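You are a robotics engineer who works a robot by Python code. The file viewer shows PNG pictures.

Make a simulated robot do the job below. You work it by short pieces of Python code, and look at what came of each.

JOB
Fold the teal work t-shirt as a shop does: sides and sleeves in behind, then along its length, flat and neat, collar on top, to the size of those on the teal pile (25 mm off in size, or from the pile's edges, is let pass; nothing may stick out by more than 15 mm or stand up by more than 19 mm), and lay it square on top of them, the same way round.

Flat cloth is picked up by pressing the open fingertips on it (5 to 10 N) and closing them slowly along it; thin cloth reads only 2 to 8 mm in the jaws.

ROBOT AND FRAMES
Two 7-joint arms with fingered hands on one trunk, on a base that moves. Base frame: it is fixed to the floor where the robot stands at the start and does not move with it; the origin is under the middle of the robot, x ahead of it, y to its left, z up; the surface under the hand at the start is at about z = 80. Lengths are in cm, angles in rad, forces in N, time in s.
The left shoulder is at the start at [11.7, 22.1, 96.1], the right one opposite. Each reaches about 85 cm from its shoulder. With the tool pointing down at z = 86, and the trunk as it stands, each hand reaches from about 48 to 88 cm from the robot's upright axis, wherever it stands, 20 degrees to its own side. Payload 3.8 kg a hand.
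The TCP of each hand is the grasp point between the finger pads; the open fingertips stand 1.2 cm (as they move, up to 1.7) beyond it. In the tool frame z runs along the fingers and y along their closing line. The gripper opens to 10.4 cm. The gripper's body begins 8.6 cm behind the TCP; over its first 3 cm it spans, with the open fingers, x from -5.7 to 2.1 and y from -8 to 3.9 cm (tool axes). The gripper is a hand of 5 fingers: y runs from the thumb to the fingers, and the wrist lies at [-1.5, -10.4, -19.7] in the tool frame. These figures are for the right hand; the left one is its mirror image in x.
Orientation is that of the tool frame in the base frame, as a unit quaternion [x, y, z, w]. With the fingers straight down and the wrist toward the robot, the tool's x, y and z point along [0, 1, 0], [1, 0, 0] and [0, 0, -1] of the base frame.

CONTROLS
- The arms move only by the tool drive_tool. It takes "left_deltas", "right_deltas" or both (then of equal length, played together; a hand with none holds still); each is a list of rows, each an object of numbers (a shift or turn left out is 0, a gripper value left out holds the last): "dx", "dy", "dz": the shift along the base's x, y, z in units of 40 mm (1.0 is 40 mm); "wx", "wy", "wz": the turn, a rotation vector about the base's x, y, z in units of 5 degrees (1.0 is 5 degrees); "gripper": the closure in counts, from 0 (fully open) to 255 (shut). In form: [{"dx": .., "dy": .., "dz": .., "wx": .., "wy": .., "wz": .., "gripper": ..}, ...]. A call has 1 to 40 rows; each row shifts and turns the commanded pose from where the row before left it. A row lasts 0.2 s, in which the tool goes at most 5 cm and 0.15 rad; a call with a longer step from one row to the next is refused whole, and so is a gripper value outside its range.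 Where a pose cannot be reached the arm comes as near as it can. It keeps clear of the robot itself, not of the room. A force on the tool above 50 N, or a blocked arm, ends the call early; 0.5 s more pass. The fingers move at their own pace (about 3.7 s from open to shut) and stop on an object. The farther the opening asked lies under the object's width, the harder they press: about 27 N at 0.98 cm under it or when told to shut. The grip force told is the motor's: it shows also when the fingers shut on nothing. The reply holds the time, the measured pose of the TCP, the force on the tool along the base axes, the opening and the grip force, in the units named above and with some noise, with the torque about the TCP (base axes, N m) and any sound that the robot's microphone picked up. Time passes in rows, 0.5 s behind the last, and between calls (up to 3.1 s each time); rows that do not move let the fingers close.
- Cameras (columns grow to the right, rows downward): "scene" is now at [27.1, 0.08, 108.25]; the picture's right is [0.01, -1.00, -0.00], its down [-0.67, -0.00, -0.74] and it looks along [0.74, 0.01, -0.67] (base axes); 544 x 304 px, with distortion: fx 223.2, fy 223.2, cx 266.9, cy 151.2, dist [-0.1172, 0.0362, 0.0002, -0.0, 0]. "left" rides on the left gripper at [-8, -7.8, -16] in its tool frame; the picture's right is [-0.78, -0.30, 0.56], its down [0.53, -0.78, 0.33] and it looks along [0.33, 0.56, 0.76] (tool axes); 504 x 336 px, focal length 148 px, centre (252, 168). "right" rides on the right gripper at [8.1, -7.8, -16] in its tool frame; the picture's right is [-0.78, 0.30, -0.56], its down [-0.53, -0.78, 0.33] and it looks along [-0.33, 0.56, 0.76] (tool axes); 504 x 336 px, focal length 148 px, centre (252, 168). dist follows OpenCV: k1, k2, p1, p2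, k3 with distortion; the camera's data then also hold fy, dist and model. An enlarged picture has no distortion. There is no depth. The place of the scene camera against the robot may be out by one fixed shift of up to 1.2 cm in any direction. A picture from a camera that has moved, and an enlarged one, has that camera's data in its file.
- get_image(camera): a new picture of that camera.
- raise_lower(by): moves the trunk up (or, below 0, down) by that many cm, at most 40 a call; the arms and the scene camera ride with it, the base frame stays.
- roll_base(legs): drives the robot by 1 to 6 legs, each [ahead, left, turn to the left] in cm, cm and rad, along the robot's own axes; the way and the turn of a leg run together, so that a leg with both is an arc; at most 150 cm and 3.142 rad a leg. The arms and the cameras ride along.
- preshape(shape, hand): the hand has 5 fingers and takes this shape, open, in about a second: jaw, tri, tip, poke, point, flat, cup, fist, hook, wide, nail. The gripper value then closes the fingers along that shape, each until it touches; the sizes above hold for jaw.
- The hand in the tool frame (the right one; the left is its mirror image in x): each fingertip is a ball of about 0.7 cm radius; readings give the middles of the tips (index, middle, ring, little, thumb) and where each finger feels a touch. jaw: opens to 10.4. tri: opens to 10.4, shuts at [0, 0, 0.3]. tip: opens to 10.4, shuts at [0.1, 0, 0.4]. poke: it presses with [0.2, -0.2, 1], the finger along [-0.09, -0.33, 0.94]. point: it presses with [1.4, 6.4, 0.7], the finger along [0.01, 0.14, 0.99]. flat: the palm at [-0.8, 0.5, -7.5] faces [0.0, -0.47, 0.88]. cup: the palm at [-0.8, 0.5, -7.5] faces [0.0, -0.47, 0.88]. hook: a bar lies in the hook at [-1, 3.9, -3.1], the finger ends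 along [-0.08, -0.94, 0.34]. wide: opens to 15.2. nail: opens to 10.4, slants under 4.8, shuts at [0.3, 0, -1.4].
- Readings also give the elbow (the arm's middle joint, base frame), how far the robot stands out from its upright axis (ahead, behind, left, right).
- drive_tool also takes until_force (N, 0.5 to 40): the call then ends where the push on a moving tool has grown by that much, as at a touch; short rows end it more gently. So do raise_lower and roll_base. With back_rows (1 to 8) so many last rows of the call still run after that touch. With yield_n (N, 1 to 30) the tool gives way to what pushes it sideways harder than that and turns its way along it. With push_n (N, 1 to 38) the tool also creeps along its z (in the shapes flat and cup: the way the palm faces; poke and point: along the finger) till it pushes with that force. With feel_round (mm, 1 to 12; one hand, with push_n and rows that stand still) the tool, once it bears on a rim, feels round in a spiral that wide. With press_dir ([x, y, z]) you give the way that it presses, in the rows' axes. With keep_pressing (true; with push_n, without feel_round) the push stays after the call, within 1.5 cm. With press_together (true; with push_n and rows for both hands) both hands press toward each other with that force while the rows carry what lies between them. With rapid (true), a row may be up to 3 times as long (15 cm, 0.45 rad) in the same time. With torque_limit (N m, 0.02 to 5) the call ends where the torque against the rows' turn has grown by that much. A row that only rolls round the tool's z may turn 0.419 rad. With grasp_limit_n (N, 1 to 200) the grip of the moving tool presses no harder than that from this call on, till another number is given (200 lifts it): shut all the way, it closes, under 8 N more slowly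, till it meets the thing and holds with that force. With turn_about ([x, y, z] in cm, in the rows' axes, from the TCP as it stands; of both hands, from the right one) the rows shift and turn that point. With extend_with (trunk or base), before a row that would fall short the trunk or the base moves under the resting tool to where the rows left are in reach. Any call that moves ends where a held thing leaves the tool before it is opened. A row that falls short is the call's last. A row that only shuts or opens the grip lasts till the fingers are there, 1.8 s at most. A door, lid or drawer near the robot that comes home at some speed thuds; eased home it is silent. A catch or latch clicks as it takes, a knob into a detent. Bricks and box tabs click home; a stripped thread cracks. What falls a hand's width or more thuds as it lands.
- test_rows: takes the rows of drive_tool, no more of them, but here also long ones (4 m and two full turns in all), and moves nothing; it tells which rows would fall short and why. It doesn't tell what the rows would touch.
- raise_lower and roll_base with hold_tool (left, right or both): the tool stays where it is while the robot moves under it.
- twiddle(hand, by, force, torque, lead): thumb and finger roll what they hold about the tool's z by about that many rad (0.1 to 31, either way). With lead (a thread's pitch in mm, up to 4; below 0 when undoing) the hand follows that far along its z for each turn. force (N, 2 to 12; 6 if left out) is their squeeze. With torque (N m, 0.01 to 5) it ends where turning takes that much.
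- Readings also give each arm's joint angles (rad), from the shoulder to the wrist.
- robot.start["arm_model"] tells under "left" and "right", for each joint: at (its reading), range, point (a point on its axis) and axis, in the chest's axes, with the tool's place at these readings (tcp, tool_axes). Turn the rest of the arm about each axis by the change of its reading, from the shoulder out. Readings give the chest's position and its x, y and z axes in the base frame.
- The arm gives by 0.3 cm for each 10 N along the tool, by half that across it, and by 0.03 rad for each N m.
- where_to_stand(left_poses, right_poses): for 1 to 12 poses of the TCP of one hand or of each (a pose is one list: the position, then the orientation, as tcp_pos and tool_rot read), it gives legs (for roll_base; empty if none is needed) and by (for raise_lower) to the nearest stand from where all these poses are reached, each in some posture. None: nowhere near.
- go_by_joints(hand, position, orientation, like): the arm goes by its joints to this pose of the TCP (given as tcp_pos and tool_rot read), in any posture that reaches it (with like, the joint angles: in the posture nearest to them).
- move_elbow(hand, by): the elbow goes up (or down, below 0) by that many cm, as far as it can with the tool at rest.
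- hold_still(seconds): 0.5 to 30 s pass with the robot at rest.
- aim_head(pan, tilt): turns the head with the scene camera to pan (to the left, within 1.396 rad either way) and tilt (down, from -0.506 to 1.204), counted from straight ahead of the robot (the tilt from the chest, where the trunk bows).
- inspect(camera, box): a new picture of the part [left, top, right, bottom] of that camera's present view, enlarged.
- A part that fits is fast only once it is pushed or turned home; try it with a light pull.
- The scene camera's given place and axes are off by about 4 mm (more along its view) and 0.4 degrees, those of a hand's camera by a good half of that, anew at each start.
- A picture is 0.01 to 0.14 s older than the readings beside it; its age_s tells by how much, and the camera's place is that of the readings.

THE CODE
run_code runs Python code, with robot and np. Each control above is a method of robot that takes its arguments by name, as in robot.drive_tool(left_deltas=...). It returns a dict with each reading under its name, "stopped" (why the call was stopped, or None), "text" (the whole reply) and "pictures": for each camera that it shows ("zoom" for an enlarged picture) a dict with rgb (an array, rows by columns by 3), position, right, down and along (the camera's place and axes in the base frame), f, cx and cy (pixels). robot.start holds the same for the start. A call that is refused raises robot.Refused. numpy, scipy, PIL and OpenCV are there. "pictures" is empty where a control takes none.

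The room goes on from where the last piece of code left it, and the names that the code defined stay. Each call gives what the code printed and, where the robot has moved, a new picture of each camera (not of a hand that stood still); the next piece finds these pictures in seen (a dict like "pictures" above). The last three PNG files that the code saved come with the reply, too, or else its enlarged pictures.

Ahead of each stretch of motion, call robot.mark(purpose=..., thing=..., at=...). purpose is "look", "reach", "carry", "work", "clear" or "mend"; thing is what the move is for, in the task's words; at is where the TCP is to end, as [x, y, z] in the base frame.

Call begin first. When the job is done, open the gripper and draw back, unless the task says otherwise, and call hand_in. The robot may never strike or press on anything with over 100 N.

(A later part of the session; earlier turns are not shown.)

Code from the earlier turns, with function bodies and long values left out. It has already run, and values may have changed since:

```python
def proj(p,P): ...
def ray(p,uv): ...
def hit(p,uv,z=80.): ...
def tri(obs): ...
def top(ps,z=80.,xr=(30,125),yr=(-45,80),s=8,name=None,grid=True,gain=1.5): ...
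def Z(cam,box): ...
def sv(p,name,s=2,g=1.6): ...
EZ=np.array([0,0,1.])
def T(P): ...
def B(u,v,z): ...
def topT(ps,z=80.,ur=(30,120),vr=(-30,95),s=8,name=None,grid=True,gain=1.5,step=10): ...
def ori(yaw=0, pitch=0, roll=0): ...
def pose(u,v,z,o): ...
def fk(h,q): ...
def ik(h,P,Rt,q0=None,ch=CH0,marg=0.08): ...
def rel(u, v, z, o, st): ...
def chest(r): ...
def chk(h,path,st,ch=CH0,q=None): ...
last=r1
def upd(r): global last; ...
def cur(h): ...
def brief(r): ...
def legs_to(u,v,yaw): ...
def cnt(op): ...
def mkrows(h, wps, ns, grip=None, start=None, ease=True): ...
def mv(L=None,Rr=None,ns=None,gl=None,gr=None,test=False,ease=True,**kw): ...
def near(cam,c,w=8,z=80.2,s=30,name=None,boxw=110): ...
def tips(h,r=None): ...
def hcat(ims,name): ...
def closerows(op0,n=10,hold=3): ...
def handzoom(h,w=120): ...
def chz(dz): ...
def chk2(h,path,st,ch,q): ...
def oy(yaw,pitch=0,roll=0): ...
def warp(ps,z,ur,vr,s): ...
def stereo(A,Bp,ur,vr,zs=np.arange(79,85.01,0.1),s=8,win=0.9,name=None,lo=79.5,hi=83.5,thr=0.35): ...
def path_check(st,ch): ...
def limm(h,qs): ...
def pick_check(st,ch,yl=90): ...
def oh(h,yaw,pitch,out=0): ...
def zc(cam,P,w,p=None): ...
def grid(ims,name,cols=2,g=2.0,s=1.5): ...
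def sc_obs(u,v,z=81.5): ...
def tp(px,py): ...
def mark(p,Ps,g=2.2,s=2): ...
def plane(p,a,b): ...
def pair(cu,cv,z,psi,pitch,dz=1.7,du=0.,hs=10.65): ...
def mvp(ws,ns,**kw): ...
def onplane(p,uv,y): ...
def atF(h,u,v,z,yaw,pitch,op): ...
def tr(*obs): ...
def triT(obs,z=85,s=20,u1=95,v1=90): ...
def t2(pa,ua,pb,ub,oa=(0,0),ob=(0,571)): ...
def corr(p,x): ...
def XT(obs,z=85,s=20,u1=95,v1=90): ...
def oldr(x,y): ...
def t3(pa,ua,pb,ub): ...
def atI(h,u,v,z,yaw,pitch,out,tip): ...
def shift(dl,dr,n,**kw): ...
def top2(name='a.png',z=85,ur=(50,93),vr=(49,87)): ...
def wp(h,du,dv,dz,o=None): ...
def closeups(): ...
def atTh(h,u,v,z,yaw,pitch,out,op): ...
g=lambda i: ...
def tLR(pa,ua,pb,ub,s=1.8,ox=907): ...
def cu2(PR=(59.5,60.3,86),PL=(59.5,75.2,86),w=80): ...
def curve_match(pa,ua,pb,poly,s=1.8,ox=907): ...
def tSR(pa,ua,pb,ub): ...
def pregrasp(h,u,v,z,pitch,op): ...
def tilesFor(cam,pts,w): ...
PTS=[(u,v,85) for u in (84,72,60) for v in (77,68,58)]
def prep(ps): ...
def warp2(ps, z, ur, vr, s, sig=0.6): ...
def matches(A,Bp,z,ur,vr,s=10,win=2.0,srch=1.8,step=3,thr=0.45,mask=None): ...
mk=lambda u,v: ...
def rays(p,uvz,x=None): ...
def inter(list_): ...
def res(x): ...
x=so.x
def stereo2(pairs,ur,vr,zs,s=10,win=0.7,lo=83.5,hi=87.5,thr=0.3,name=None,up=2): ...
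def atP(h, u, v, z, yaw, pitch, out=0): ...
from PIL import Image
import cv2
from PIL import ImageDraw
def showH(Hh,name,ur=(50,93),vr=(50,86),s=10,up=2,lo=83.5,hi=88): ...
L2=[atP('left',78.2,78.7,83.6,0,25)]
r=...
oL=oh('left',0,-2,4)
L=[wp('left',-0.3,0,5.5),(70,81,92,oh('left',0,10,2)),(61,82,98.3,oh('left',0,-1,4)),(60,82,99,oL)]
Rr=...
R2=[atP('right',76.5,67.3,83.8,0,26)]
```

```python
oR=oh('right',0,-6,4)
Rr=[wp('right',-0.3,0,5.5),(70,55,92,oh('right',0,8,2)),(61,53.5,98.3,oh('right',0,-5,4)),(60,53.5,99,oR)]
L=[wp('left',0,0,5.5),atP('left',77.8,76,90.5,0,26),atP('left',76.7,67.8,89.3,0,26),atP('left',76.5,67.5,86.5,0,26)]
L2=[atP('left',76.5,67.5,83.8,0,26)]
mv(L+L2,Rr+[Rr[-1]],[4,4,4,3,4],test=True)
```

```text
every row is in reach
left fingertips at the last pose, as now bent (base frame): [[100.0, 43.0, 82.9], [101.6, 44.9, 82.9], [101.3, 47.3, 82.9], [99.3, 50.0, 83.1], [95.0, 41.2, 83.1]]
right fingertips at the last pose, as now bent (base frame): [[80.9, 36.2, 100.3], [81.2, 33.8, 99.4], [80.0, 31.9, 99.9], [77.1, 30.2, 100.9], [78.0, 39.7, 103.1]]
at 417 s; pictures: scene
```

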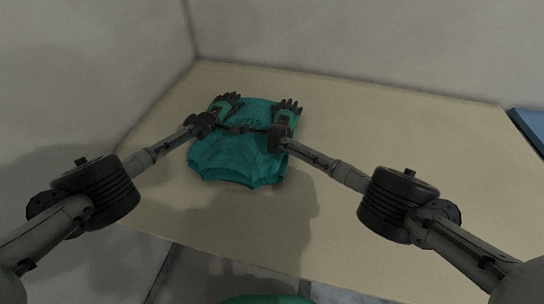

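```python
robot.mark(purpose='work',thing='teal work t-shirt',at=[float(x) for x in B(*L2[-1][:3])])
r=mv(L,Rr,[4,4,4,3])
if not r['stopped']:
    r=mv(L2,None,[6],until_force=10,ease=False)
print(tips('left'))
```

```text
t 419.8 stopped None stand [13.31 46.32] 14.1
  left [79.32 66.7  79.09] z [ 0.44  0.01 -0.9 ] y [0.9  0.   0.44] F [-0.1, -0.1, 0.5] open 0.0 grip 0.1 elb [ 30.44  76.47 100.5 ]
  right [60.09 53.37 98.77] z [-0.1   0.07 -0.99] y [ 1.   0.  -0.1] F [0.0, -0.1, 0.1] open 9.59 grip 0.0 elb [ 46.    21.49 104.81]
  | left joints allow a turn about the tool's z of: [0.349, -1.222]
  | right joints allow a turn about the tool's z of: [1.745, -4.014]
  | stops so far: 1
t 421.5 stopped None stand [13.31 46.32] 14.1
  left [79.31 66.77 77.23] z [ 0.44 -0.   -0.9 ] y [ 0.9  -0.    0.44] F [-0.4, -0.2, 5.6] open 0.0 grip 0.0 elb [ 30.73  75.28 100.39]
  right [60.04 53.39 98.77] z [-0.1   0.06 -0.99] y [ 1.   0.  -0.1] F [-0.1, -0.1, 0.2] open 9.59 grip 0.1 elb [ 46.    21.49 104.81]
  | left joints allow a turn about the tool's z of: [0.349, -1.047]
  | stops so far: 1
[[86.89 65.43 83.71]
 [88.03 67.87 83.6 ]
 [86.98 70.   83.63]
 [84.55 72.3  83.88]
 [82.31 62.72 84.11]]
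at 422 s; pictures: scene, right, left
```

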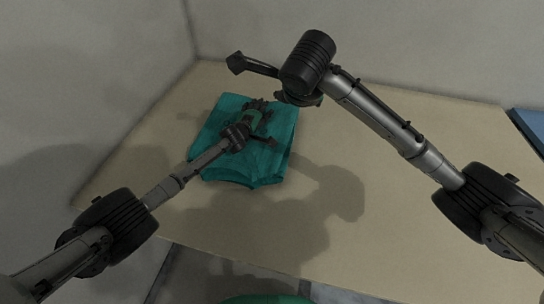

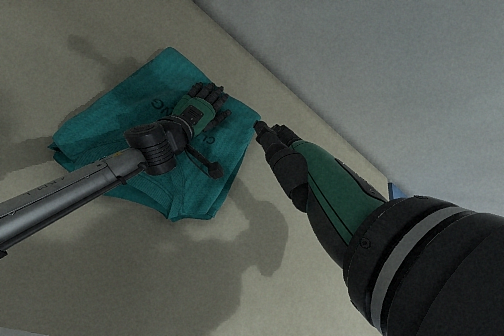

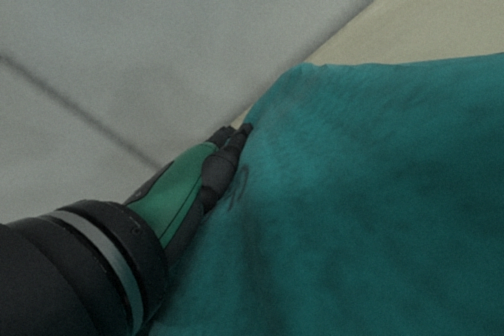

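```python
L=[wp('left',-0.2,0,4.3),atP('left',70,67.8,89.3,0,26),atP('left',64.3,68,88.3,0,26),atP('left',64,68,86,0,26)]
L2=[atP('left',64,68,83.8,0,26)]
mv(L+L2,None,[3,3,3,3,4],test=True)
robot.mark(purpose='work',thing='teal work t-shirt',at=[float(x) for x in B(*L2[-1][:3])])
r=mv(L,None,[3,3,3,3])
if not r['stopped']:
    r=mv(L2,None,[5],until_force=10,ease=False)
print(tips('left'))
```

```text
every row is in reach
left fingertips at the last pose, as now bent (base frame): [[88.0, 46.5, 82.9], [89.6, 48.3, 82.9], [89.2, 50.6, 82.9], [87.3, 53.4, 83.0], [82.9, 44.7, 83.1]]
t 425.2 stopped None stand [13.31 46.32] 14.1
  left [66.82 67.23 78.68] z [ 0.44 -0.   -0.9 ] y [0.9  0.   0.44] F [0.1, -0.1, 0.4] open 9.59 grip 0.0 elb [19.63 83.18 97.11]
  right [60.11 53.4  98.76] z [-0.1   0.06 -0.99] y [ 1.   0.  -0.1] F [-0.1, 0.0, 0.1] open 9.59 grip 0.0 elb [ 46.09  21.62 104.7 ]
  | left joints allow a turn about the tool's z of: [3.491, -1.571]
  | stops so far: 1
t 426.9 stopped None stand [13.31 46.32] 14.1
  left [66.85 67.19 77.22] z [ 0.45 -0.   -0.89] y [0.89 0.   0.45] F [0.1, 0.4, 6.3] open 0.0 grip 0.1 elb [19.4  82.42 96.5 ]
  right [60.07 53.38 98.76] z [-0.1   0.06 -0.99] y [ 1.   0.  -0.1] F [0.0, 0.1, 0.3] open 9.59 grip 0.1 elb [ 45.98  21.59 104.7 ]
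  | left joints allow a turn about the tool's z of: [5.585, -1.396]
  | stops so far: 1
[[74.38 65.98 83.75]
 [75.49 68.31 83.69]
 [74.5  70.51 83.87]
 [72.01 72.73 84.07]
 [69.76 63.23 84.12]]
at 427 s; pictures: scene, left
```

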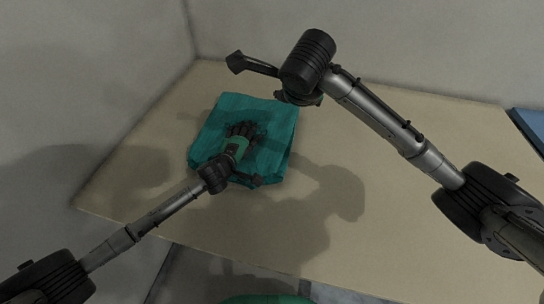

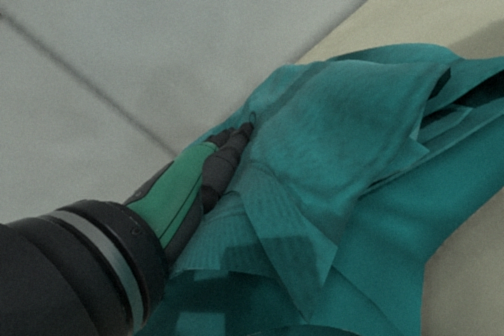

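```python
L=[wp('left',0,0,5),(63,77,91,oh('left',0,10,2)),(60,82,99,oL)]
mv(L,None,[4,5,5],test=True)
robot.mark(purpose='clear',thing='teal work t-shirt',at=[float(x) for x in B(*L[-1][:3])])
r=mv(L,None,[4,5,5])
```

```text
every row is in reach
left fingertips at the last pose, as now bent (base frame): [[86.9, 62.0, 100.8], [88.4, 63.8, 100.1], [88.1, 66.3, 100.4], [86.4, 69.0, 101.3], [82.6, 60.2, 103.3]]
t 431.9 stopped None stand [13.31 46.32] 14.1
  left [60.02 81.97 98.66] z [-0.04 -0.07 -1.  ] y [ 1.    0.   -0.04] F [-0.2, -0.1, -0.1] open 0.0 grip 0.0 elb [ 19.78  94.76 111.29]
  right [60.14 53.4  98.74] z [-0.1   0.06 -0.99] y [ 1.   0.  -0.1] F [-0.1, 0.0, 0.2] open 9.59 grip 0.1 elb [ 45.97  21.58 104.79]
  | left joints allow a turn about the tool's z of: [2.094, -2.967]
  | stops so far: 1
at 432 s; pictures: scene, left
```

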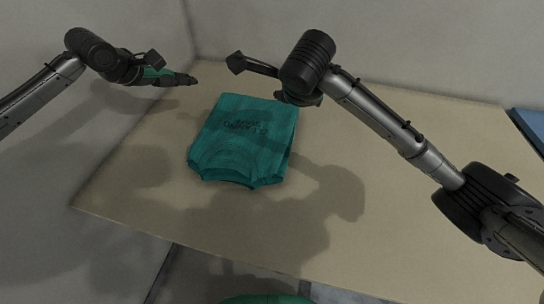

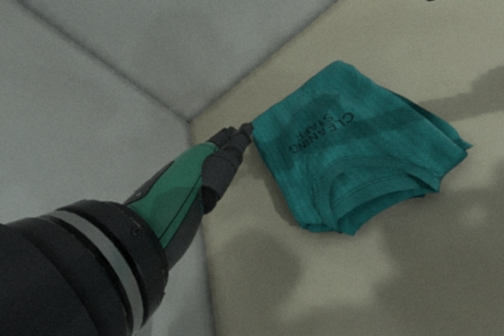

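```python
LT3=tilesFor('left',PTS,110); RT3=tilesFor('right',PTS,110)
Lc3=[corr(p,x[:6]) for p in LT3[1:]]; Rc3=[corr(p,x[12:18]) for p in RT3[1:]]
H3,cf3,I=stereo2([(Rc3,Lc3,1.)],(50,93),(50,86),np.arange(80.5,88.6,0.1))
showH(H3,'/tmp/Ha.png')
_=top2('/tmp/top.png',z=84.5)
sv(Z('scene',[160,75,330,195]),'/tmp/ov.png',s=2)
```

```text
at 432 s; pictures: Ha.png, top.png, ov.png
```

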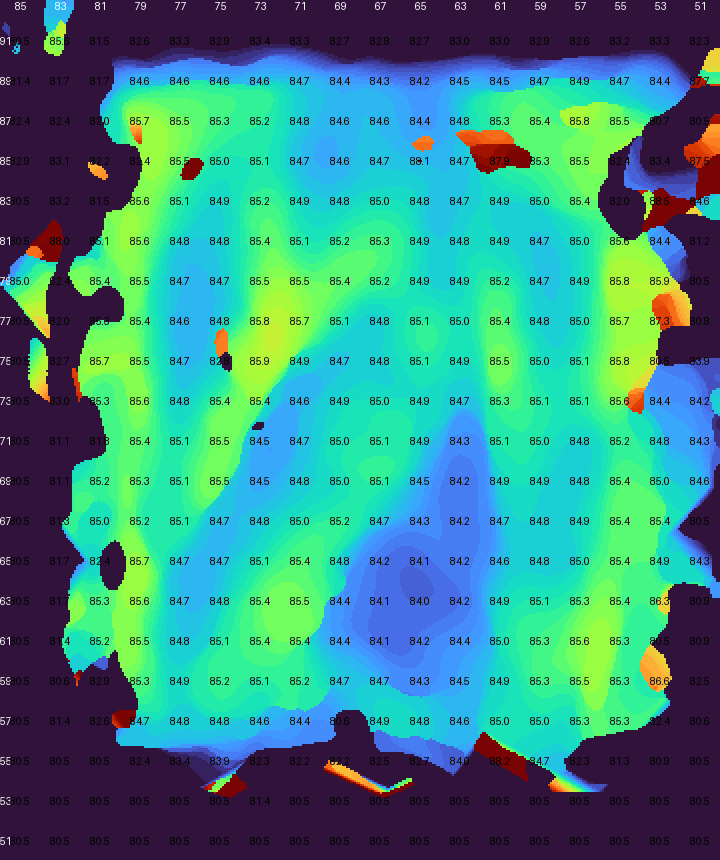

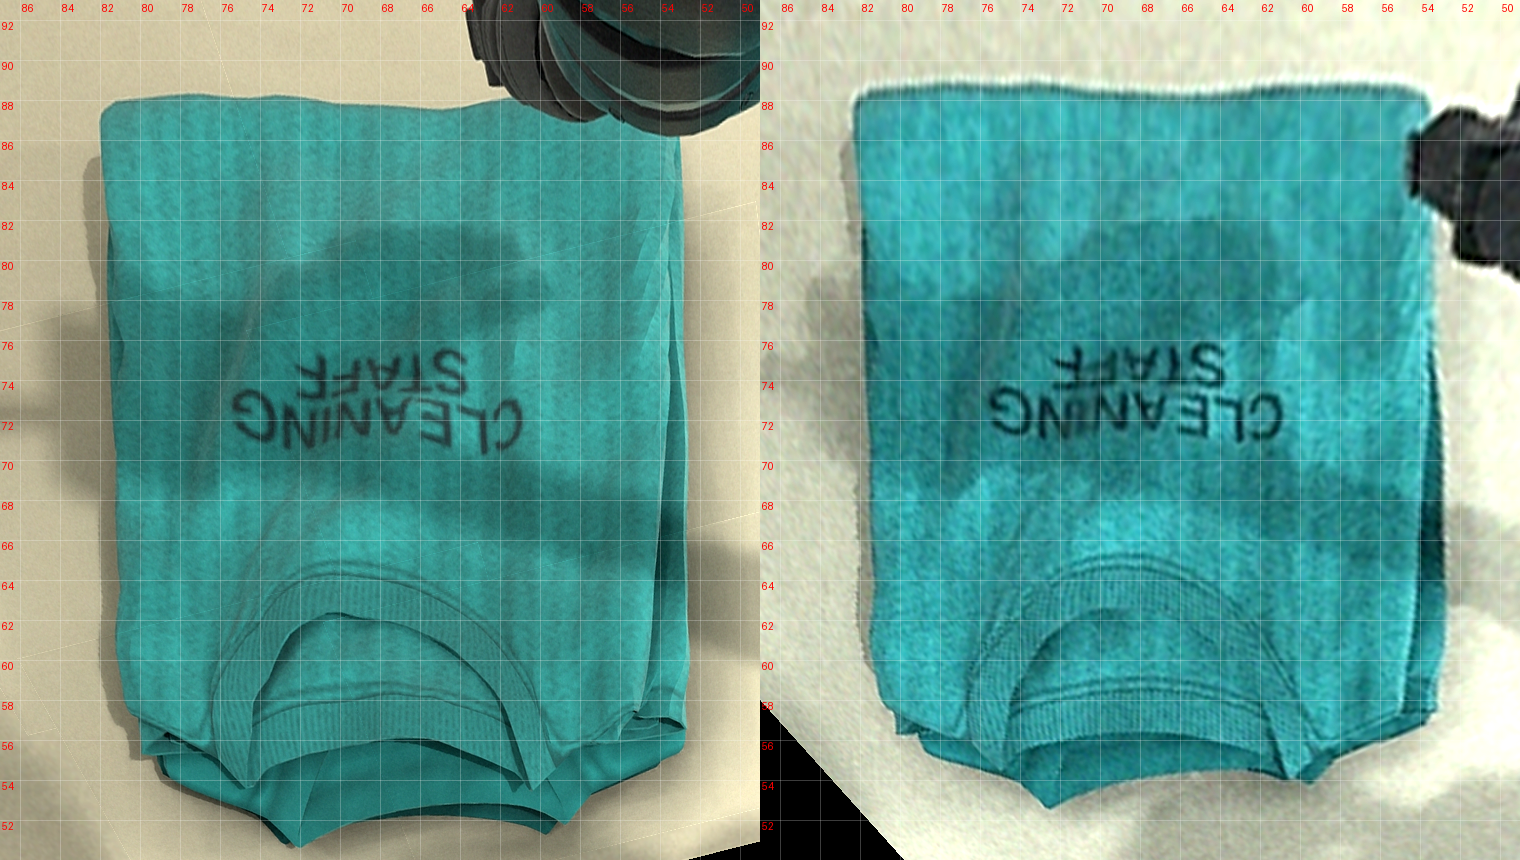

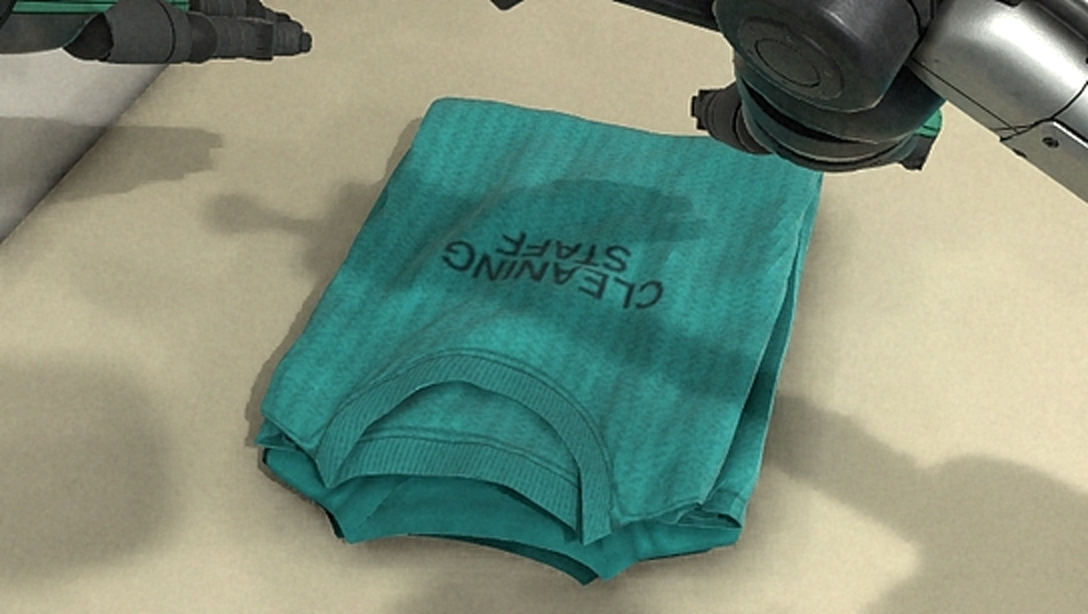

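```python
a=zc('scene',(61,55,84),60); b=zc('right',(61,55,84),90); c=zc('left',(60,80,84),90); d_=zc('scene',(60,80,84),60)
def mos(ps,name,g=1.8,s=1.6):
    ims=[cv2.resize(np.clip(p['rgb'].astype(float)*g,0,255).astype(np.uint8),None,fx=s,fy=s,interpolation=cv2.INTER_CUBIC) for p in ps]
    W=max(i.shape[1] for i in ims); H=max(i.shape[0] for i in ims); n=len(ims)
    S=np.zeros((H*((n+1)//2),W*2,3),np.uint8)
    for k,i in enumerate(ims): S[(k//2)*H:(k//2)*H+i.shape[0],(k%2)*W:(k%2)*W+i.shape[1]]=i
    Image.fromarray(S).save(name)
mos([d_,a,c,b],'/tmp/m.png')
A=topT([a],z=84.5,ur=(52,72),vr=(50,64),s=40,step=1,gain=2); Bq=topT([corr(b,x[12:18])],z=84.5,ur=(52,72),vr=(50,64),s=40,step=1,gain=2.4)
S=Image.new('RGB',(A.width*2,A.height)); S.paste(A,(0,0)); S.paste(Bq,(A.width,0)); S.save('/tmp/m2.png')
print(T(a['position']),T(b['position']),T(c['position']))
```

```text
[ 25.29  49.22 133.  ] [ 53.98  60.36 115.84] [ 52.83  75.   115.45]
at 432 s; pictures: m.png, m2.png
```

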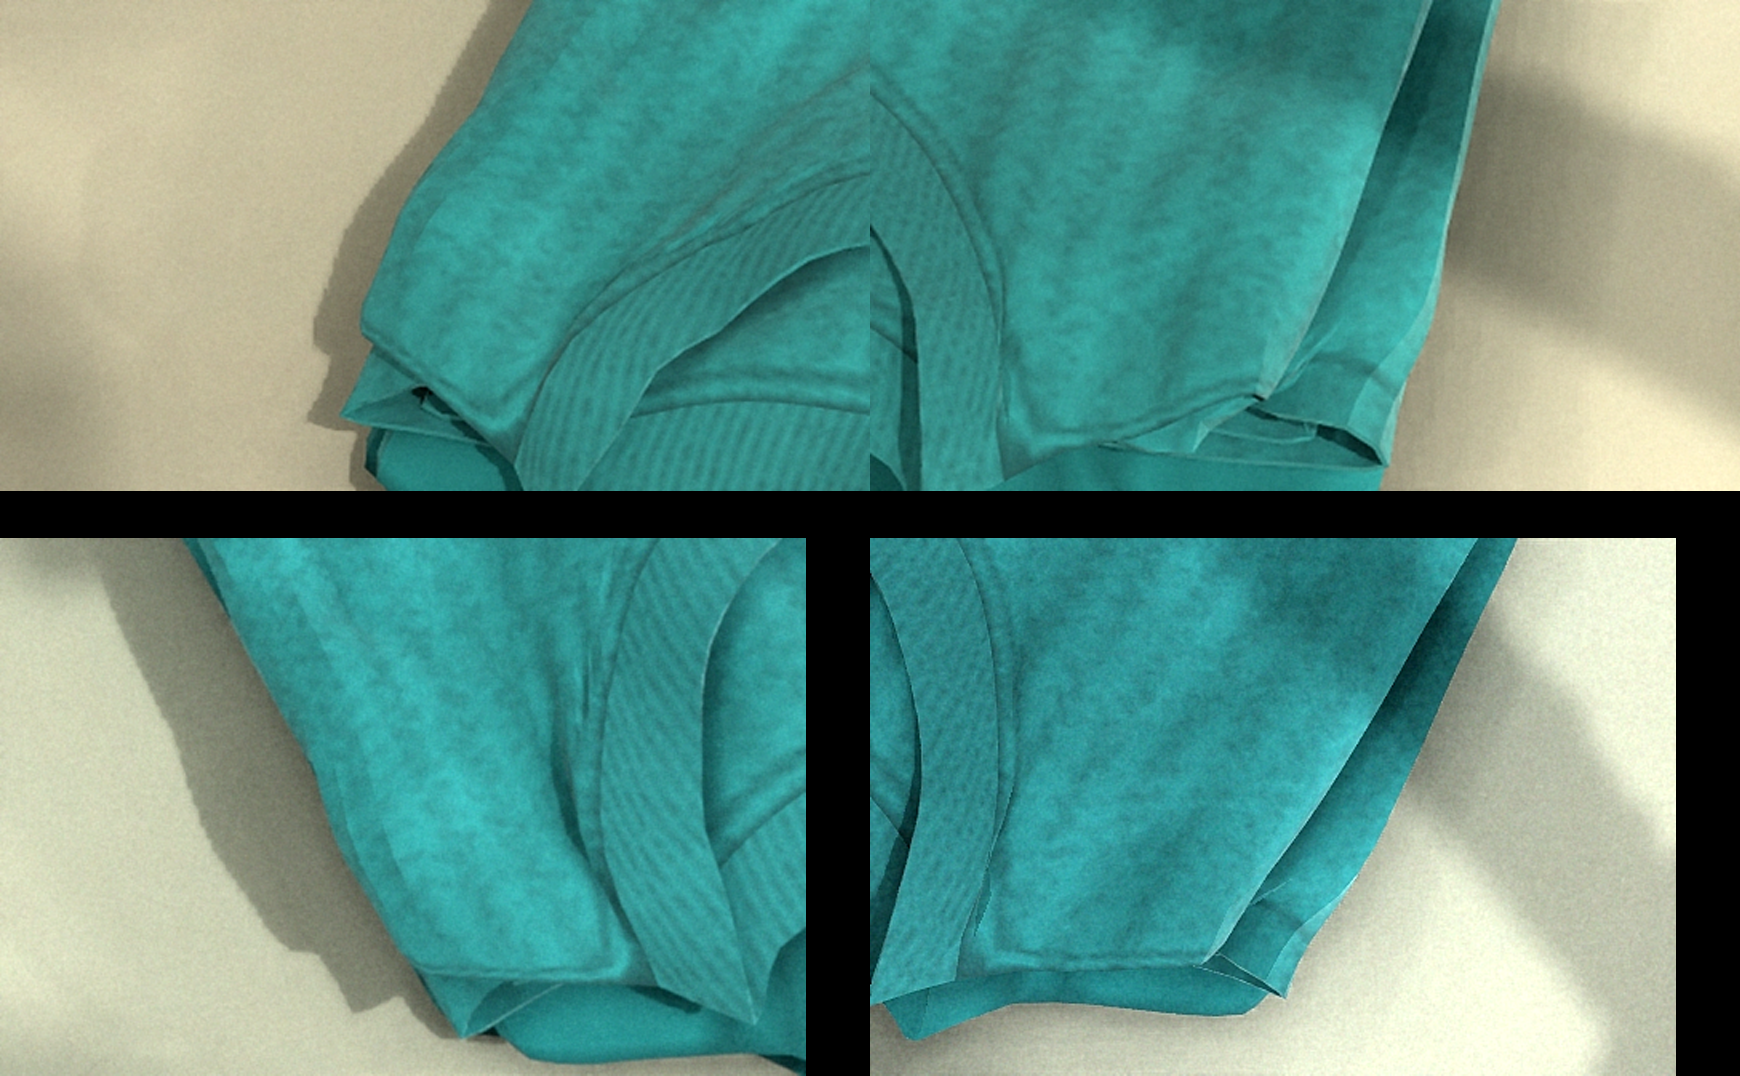

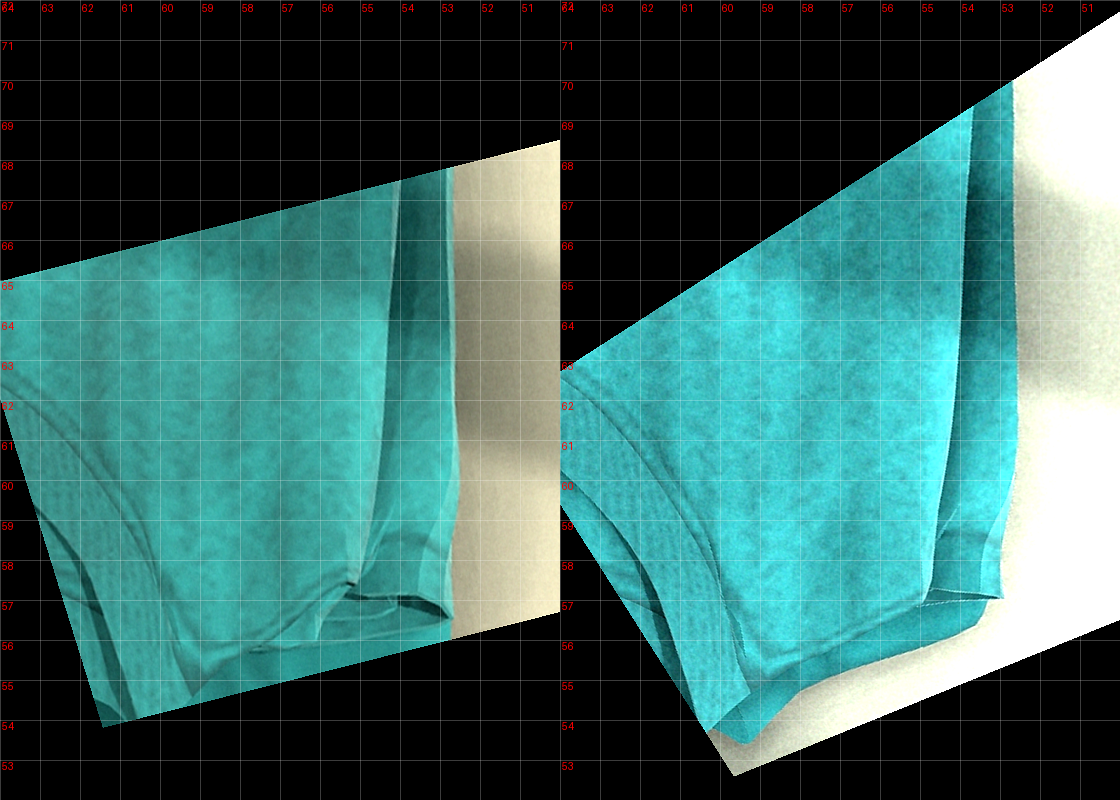

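```python
ft=np.array(last['right_fingertips']); print(ft)
MID=list((ft[0]+ft[1])/2)
def tipsAt(w,ft):
    P=B(*w[:3]); return np.array([T(P+w[3].apply(t)) for t in ft])
for yaw,pit,out in [(63,22,0),(60,22,0),(63,20,-3),(63,20,3)]:
    w=atI('right',59,50.3,83.3,yaw,pit,out,MID); print(yaw,pit,out,np.round(w[:3],1)); print(tipsAt(w,ft).round(2).tolist(), 'cam',T(B(*w[:3])+w[3].apply([8.1,-7.8,-16])),'wrist',T(B(*w[:3])+w[3].apply([-1.5,-10.4,-19.7])))
Rr=[atI('right',63,48.5,93,38,10,0,MID),atI('right',59.3,49,85.5,60,21,0,MID),atI('right',59,50.3,83.3,62,22,0,MID),atI('right',59,53.8,83.3,62,22,0,MID)]
mv(None,Rr,[7,6,4,6],test=True)
```

```text
[[ 1.11  9.56 -2.48]
 [-1.06 10.59 -1.92]
 [-3.33  9.76 -2.4 ]
 [-5.49  7.29 -3.35]
 [ 4.17  5.68 -4.63]]
63 22 0 [55.2 42.7 77.5]
[[57.77, 50.27, 83.37], [60.24, 50.33, 83.24], [61.83, 48.45, 83.37], [62.55, 45.11, 83.33], [53.05, 47.74, 83.91]] cam [41.94 34.59 89.4 ] wrist [48.77 26.85 91.86]
60 22 0 [54.8 42.9 77.5]
[[57.77, 50.34, 83.37], [60.23, 50.26, 83.24], [61.72, 48.3, 83.37], [62.27, 44.93, 83.33], [52.91, 48.05, 83.91]] cam [41.13 35.51 89.4 ] wrist [47.55 27.42 91.86]
63 20 -3 [55.2 42.5 77.8]
[[57.77, 50.3, 83.33], [60.24, 50.3, 83.27], [61.79, 48.41, 83.54], [62.44, 45.06, 83.7], [52.98, 47.88, 83.87]] cam [41.47 35.25 89.74] wrist [48.08 27.53 92.79]
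63 20 3 [55.  42.6 77.8]
[[57.77, 50.26, 83.44], [60.22, 50.35, 83.16], [61.85, 48.51, 83.22], [62.64, 45.18, 83.16], [53.14, 47.64, 84.28]] cam [42.62 34.34 90.54] wrist [49.73 26.75 92.65]
every row is in reach
right fingertips at the last pose, as now bent (base frame): [[69.0, 38.5, 83.4], [71.4, 37.9, 83.2], [72.4, 35.8, 83.3], [72.3, 32.3, 83.2], [63.8, 37.2, 84.0]]
at 432 s; pictures: scene
```

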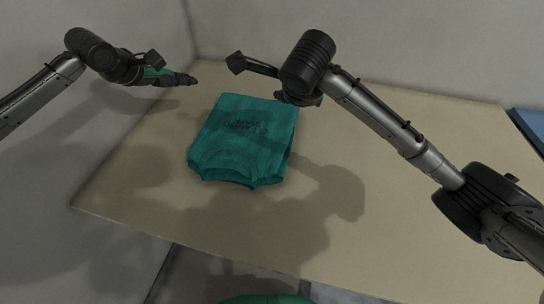

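```python
Rr=[atI('right',63,48.5,93,38,10,0,MID),atI('right',59.5,49,85.5,60,20,-2,MID),atI('right',59.2,50.6,83.4,62,20,-3,MID)]
robot.mark(purpose='reach',thing='teal work t-shirt',at=[float(x) for x in B(*Rr[-1][:3])])
r=mv(None,Rr,[7,6,4])
print(tips('right'))
a=zc('scene',(59,53,83.5),50); b=zc('right',(59,53,83.5),110); c=zc('left',(59,53,83.5),90)
mos([a,b,c],'/tmp/m.png')
```

```text
t 435.8 stopped None stand [13.31 46.32] 14.1
  left [60.   81.98 98.63] z [-0.04 -0.07 -1.  ] y [ 1.    0.   -0.04] F [-0.1, -0.2, 0.0] open 0.0 grip 0.1 elb [ 19.78  94.76 111.29]
  right [55.2  42.84 77.85] z [ 0.2   0.28 -0.94] y [0.45 0.83 0.34] F [-0.6, 0.2, 0.6] open 9.59 grip 0.1 elb [ 34.06   2.18 108.01]
  | right joints allow a turn about the tool's z of: [2.094, -0.175]
  | stops so far: 1
[[58.01 50.62 83.37]
 [60.47 50.57 83.28]
 [61.98 48.64 83.55]
 [62.57 45.28 83.7 ]
 [53.18 48.31 83.94]]
at 436 s; pictures: scene, right, m.png
```

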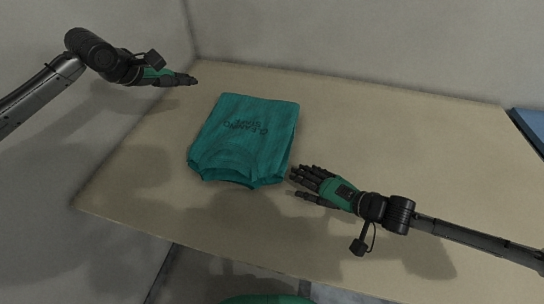

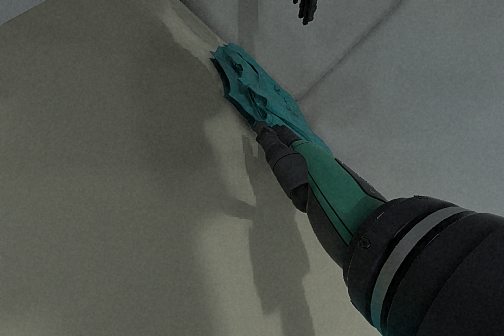

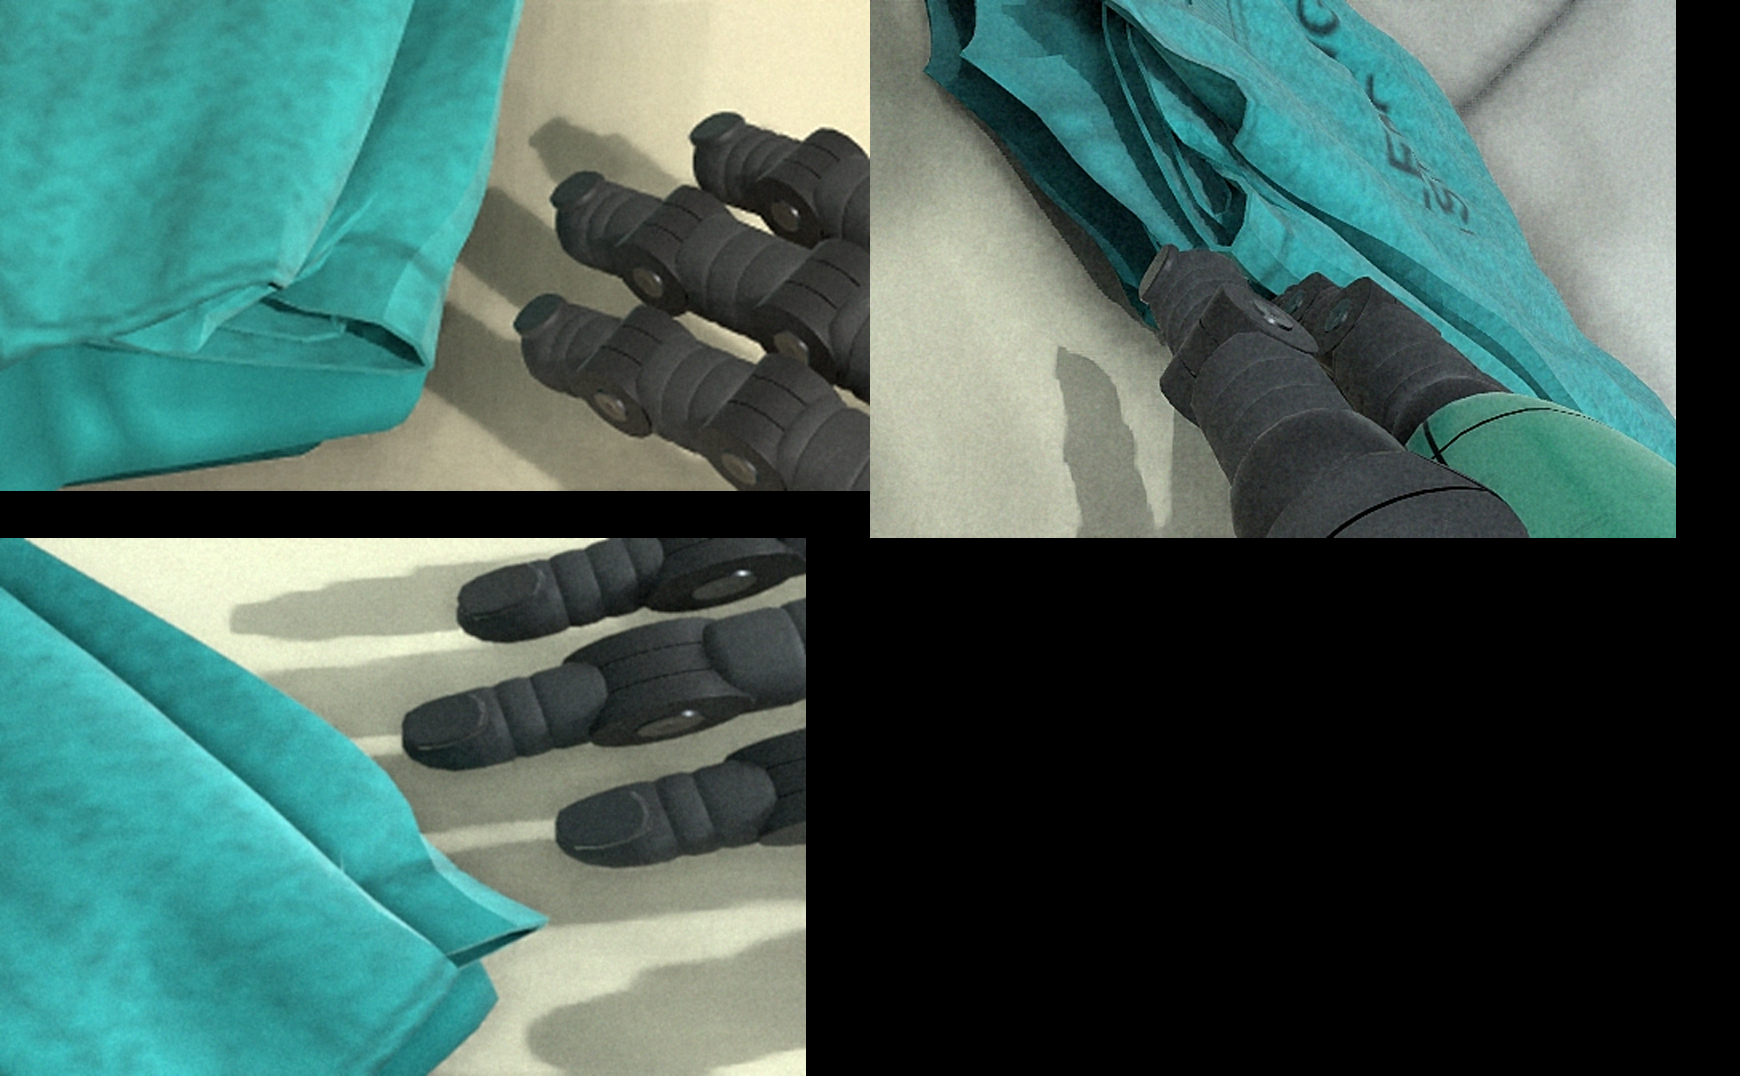

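```python
def upright(ps,P,f=1500,W=1400,H=600,g=2.2):
    p0=ps[0]; C=np.array(p0['position'],float); al=B(*P)-C; al/=np.linalg.norm(al); rt=np.cross(al,EZ); rt/=np.linalg.norm(rt); dn=np.cross(al,rt)
    yy,xx=np.mgrid[0:H,0:W]; D=al+((xx-W/2)/f)[...,None]*rt+((yy-H/2)/f)[...,None]*dn
    out=np.zeros((H,W,3),np.uint8)
    for p in ps:
        uv=np.nan_to_num(proj(p,C+30*D),nan=-10).astype(np.float32); h,w=p['rgb'].shape[:2]
        ok=(uv[...,0]>=0)&(uv[...,0]<=w-1)&(uv[...,1]>=0)&(uv[...,1]<=h-1)
        im=cv2.remap(np.ascontiguousarray(p['rgb']),uv[...,0],uv[...,1],cv2.INTER_CUBIC); out[ok]=im[ok]
    return dict(rgb=np.clip(out*float(g),0,255).astype(np.uint8),position=C,right=rt,down=dn,along=al,f=f,cx=W/2,cy=H/2)
rs=[robot.get_image(camera='right')['pictures']['right']]+[zc('right',P,84) for P in [(56,76,83),(57,63,83),(75,55,84),(59,54,83.5)]]
UP=upright(rs,(59,56,83.5))
I=Image.fromarray(UP['rgb']); d=ImageDraw.Draw(I)
for xg in range(0,1400,100): d.text((xg,0),str(xg),fill=(255,0,0))
for yg in range(0,600,50): d.text((0,yg),str(yg),fill=(255,0,0))
for t in tips('right')[:3]:
    q=proj(UP,B(*t)); d.ellipse([q[0]-3,q[1]-3,q[0]+3,q[1]+3],outline=(255,0,0))
for z in (82,82.5,83,83.5,84,84.5):
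    q=proj(UP,B(57.3,52.5,z)); d.text((q[0],q[1]-5),'-%.1f'%z,fill=(255,255,0))
I.save('/tmp/up.png')
```

```text
at 436 s; pictures: up.png
```

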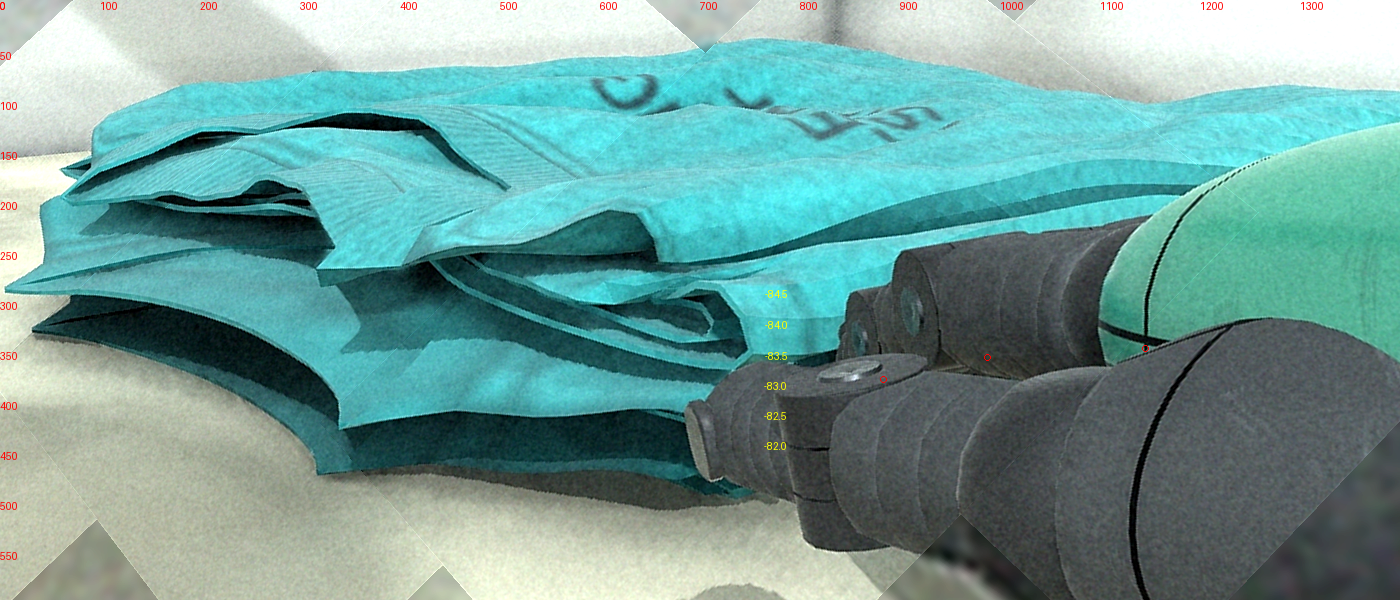

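```python
w=wp('right',0,2.9,0.1)
robot.mark(purpose='work',thing='teal work t-shirt',at=[float(x) for x in B(*w[:3])])
r=shift(None,(0,2.9,0.1),8,until_force=4)
print(tips('right'))
def sideview(name='/tmp/up.png'):
    rs=[robot.get_image(camera='right')['pictures']['right']]+[zc('right',P,84) for P in [(56,76,83),(57,63,83),(75,55,84),(59,54,83.5)]]
    UP=upright(rs,(59,56,83.5)); Image.fromarray(UP['rgb']).save(name); return UP
UP2=sideview()
a=zc('scene',(60,55,83.5),70); c=zc('left',(60,55,83.5),110)
mos([a,c],'/tmp/m.png')
```

```text
t 437.9 stopped None stand [13.31 46.32] 14.1
  left [60.   81.98 98.63] z [-0.04 -0.07 -1.  ] y [ 1.    0.   -0.04] F [-0.2, -0.1, -0.1] open 0.0 grip 0.1 elb [ 19.78  94.76 111.29]
  right [55.26 45.75 77.95] z [ 0.2   0.28 -0.94] y [0.45 0.83 0.34] F [-0.6, -0.4, 0.5] open 9.59 grip 0.2 elb [ 34.7    3.8  106.19]
  | right joints allow a turn about the tool's z of: [1.92, -0.175]
  | stops so far: 1
[[58.06 53.52 83.49]
 [60.53 53.46 83.41]
 [62.03 51.53 83.68]
 [62.62 48.17 83.83]
 [53.22 51.21 84.05]]
at 438 s; pictures: scene, right, up.png, m.png
```

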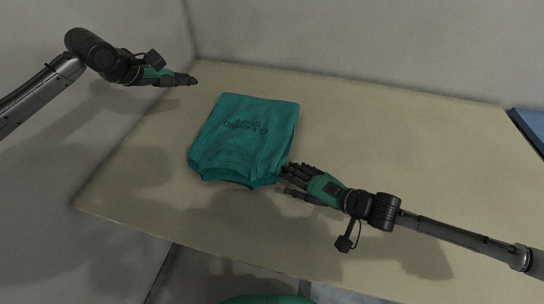

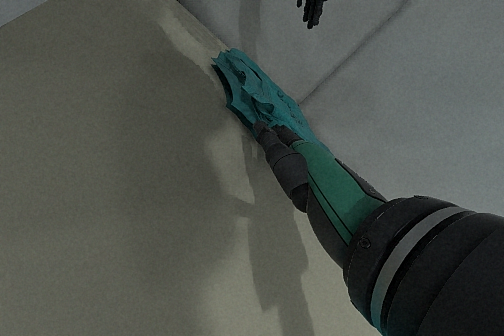

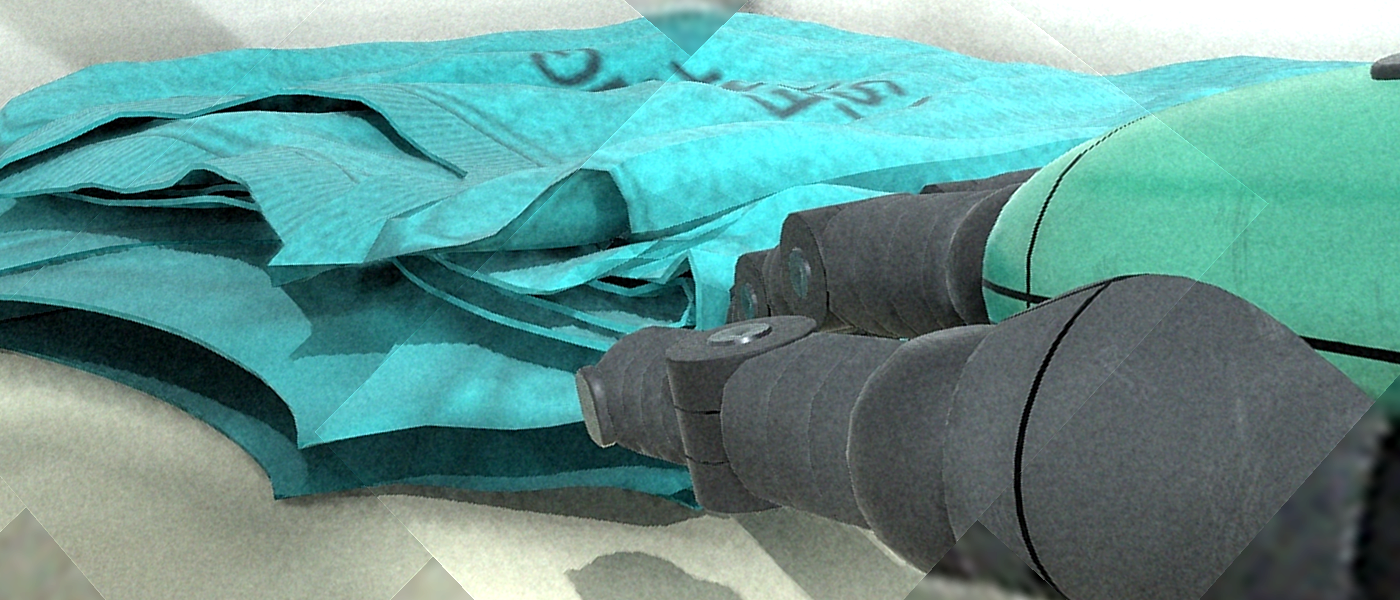

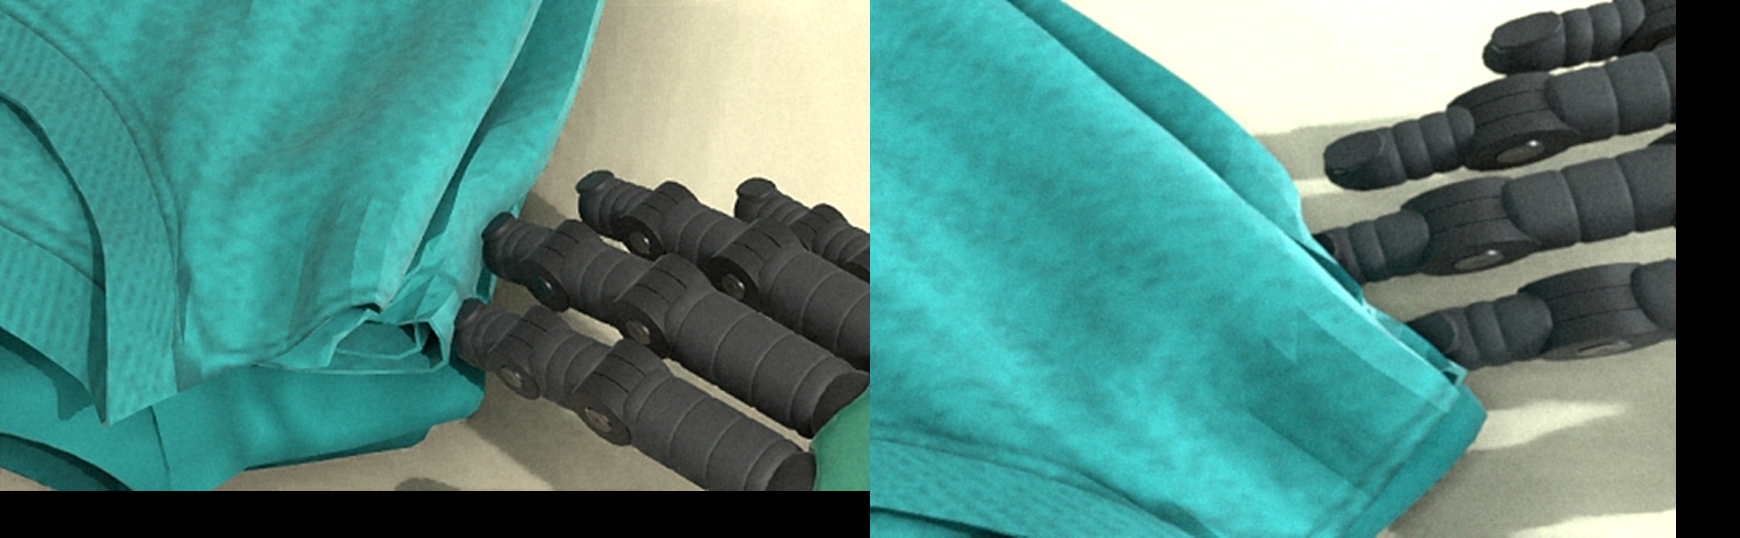

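```python
def edgeview(name,z=84.5):
    ps=[Z('scene',[150,70,340,200])]+[zc('scene',P,60) for P in [(75,56,84.5),(66,56,84.5),(57,57,84.5)]]
    A=topT(ps,z=z,ur=(50,80),vr=(48,66),s=32,step=1,gain=2)
    ps=[Z('scene',[150,70,340,200])]+[zc('scene',P,60) for P in [(75,78,84.5),(66,78,84.5),(57,77,84.5)]]
    Bq=topT(ps,z=z,ur=(50,80),vr=(68,86),s=32,step=1,gain=2)
    S=Image.new('RGB',(A.width*2,A.height)); S.paste(Bq,(0,0)); S.paste(A,(A.width,0)); S.save(name)
edgeview('/tmp/e.png')
```

```text
at 438 s; pictures: e.png
```

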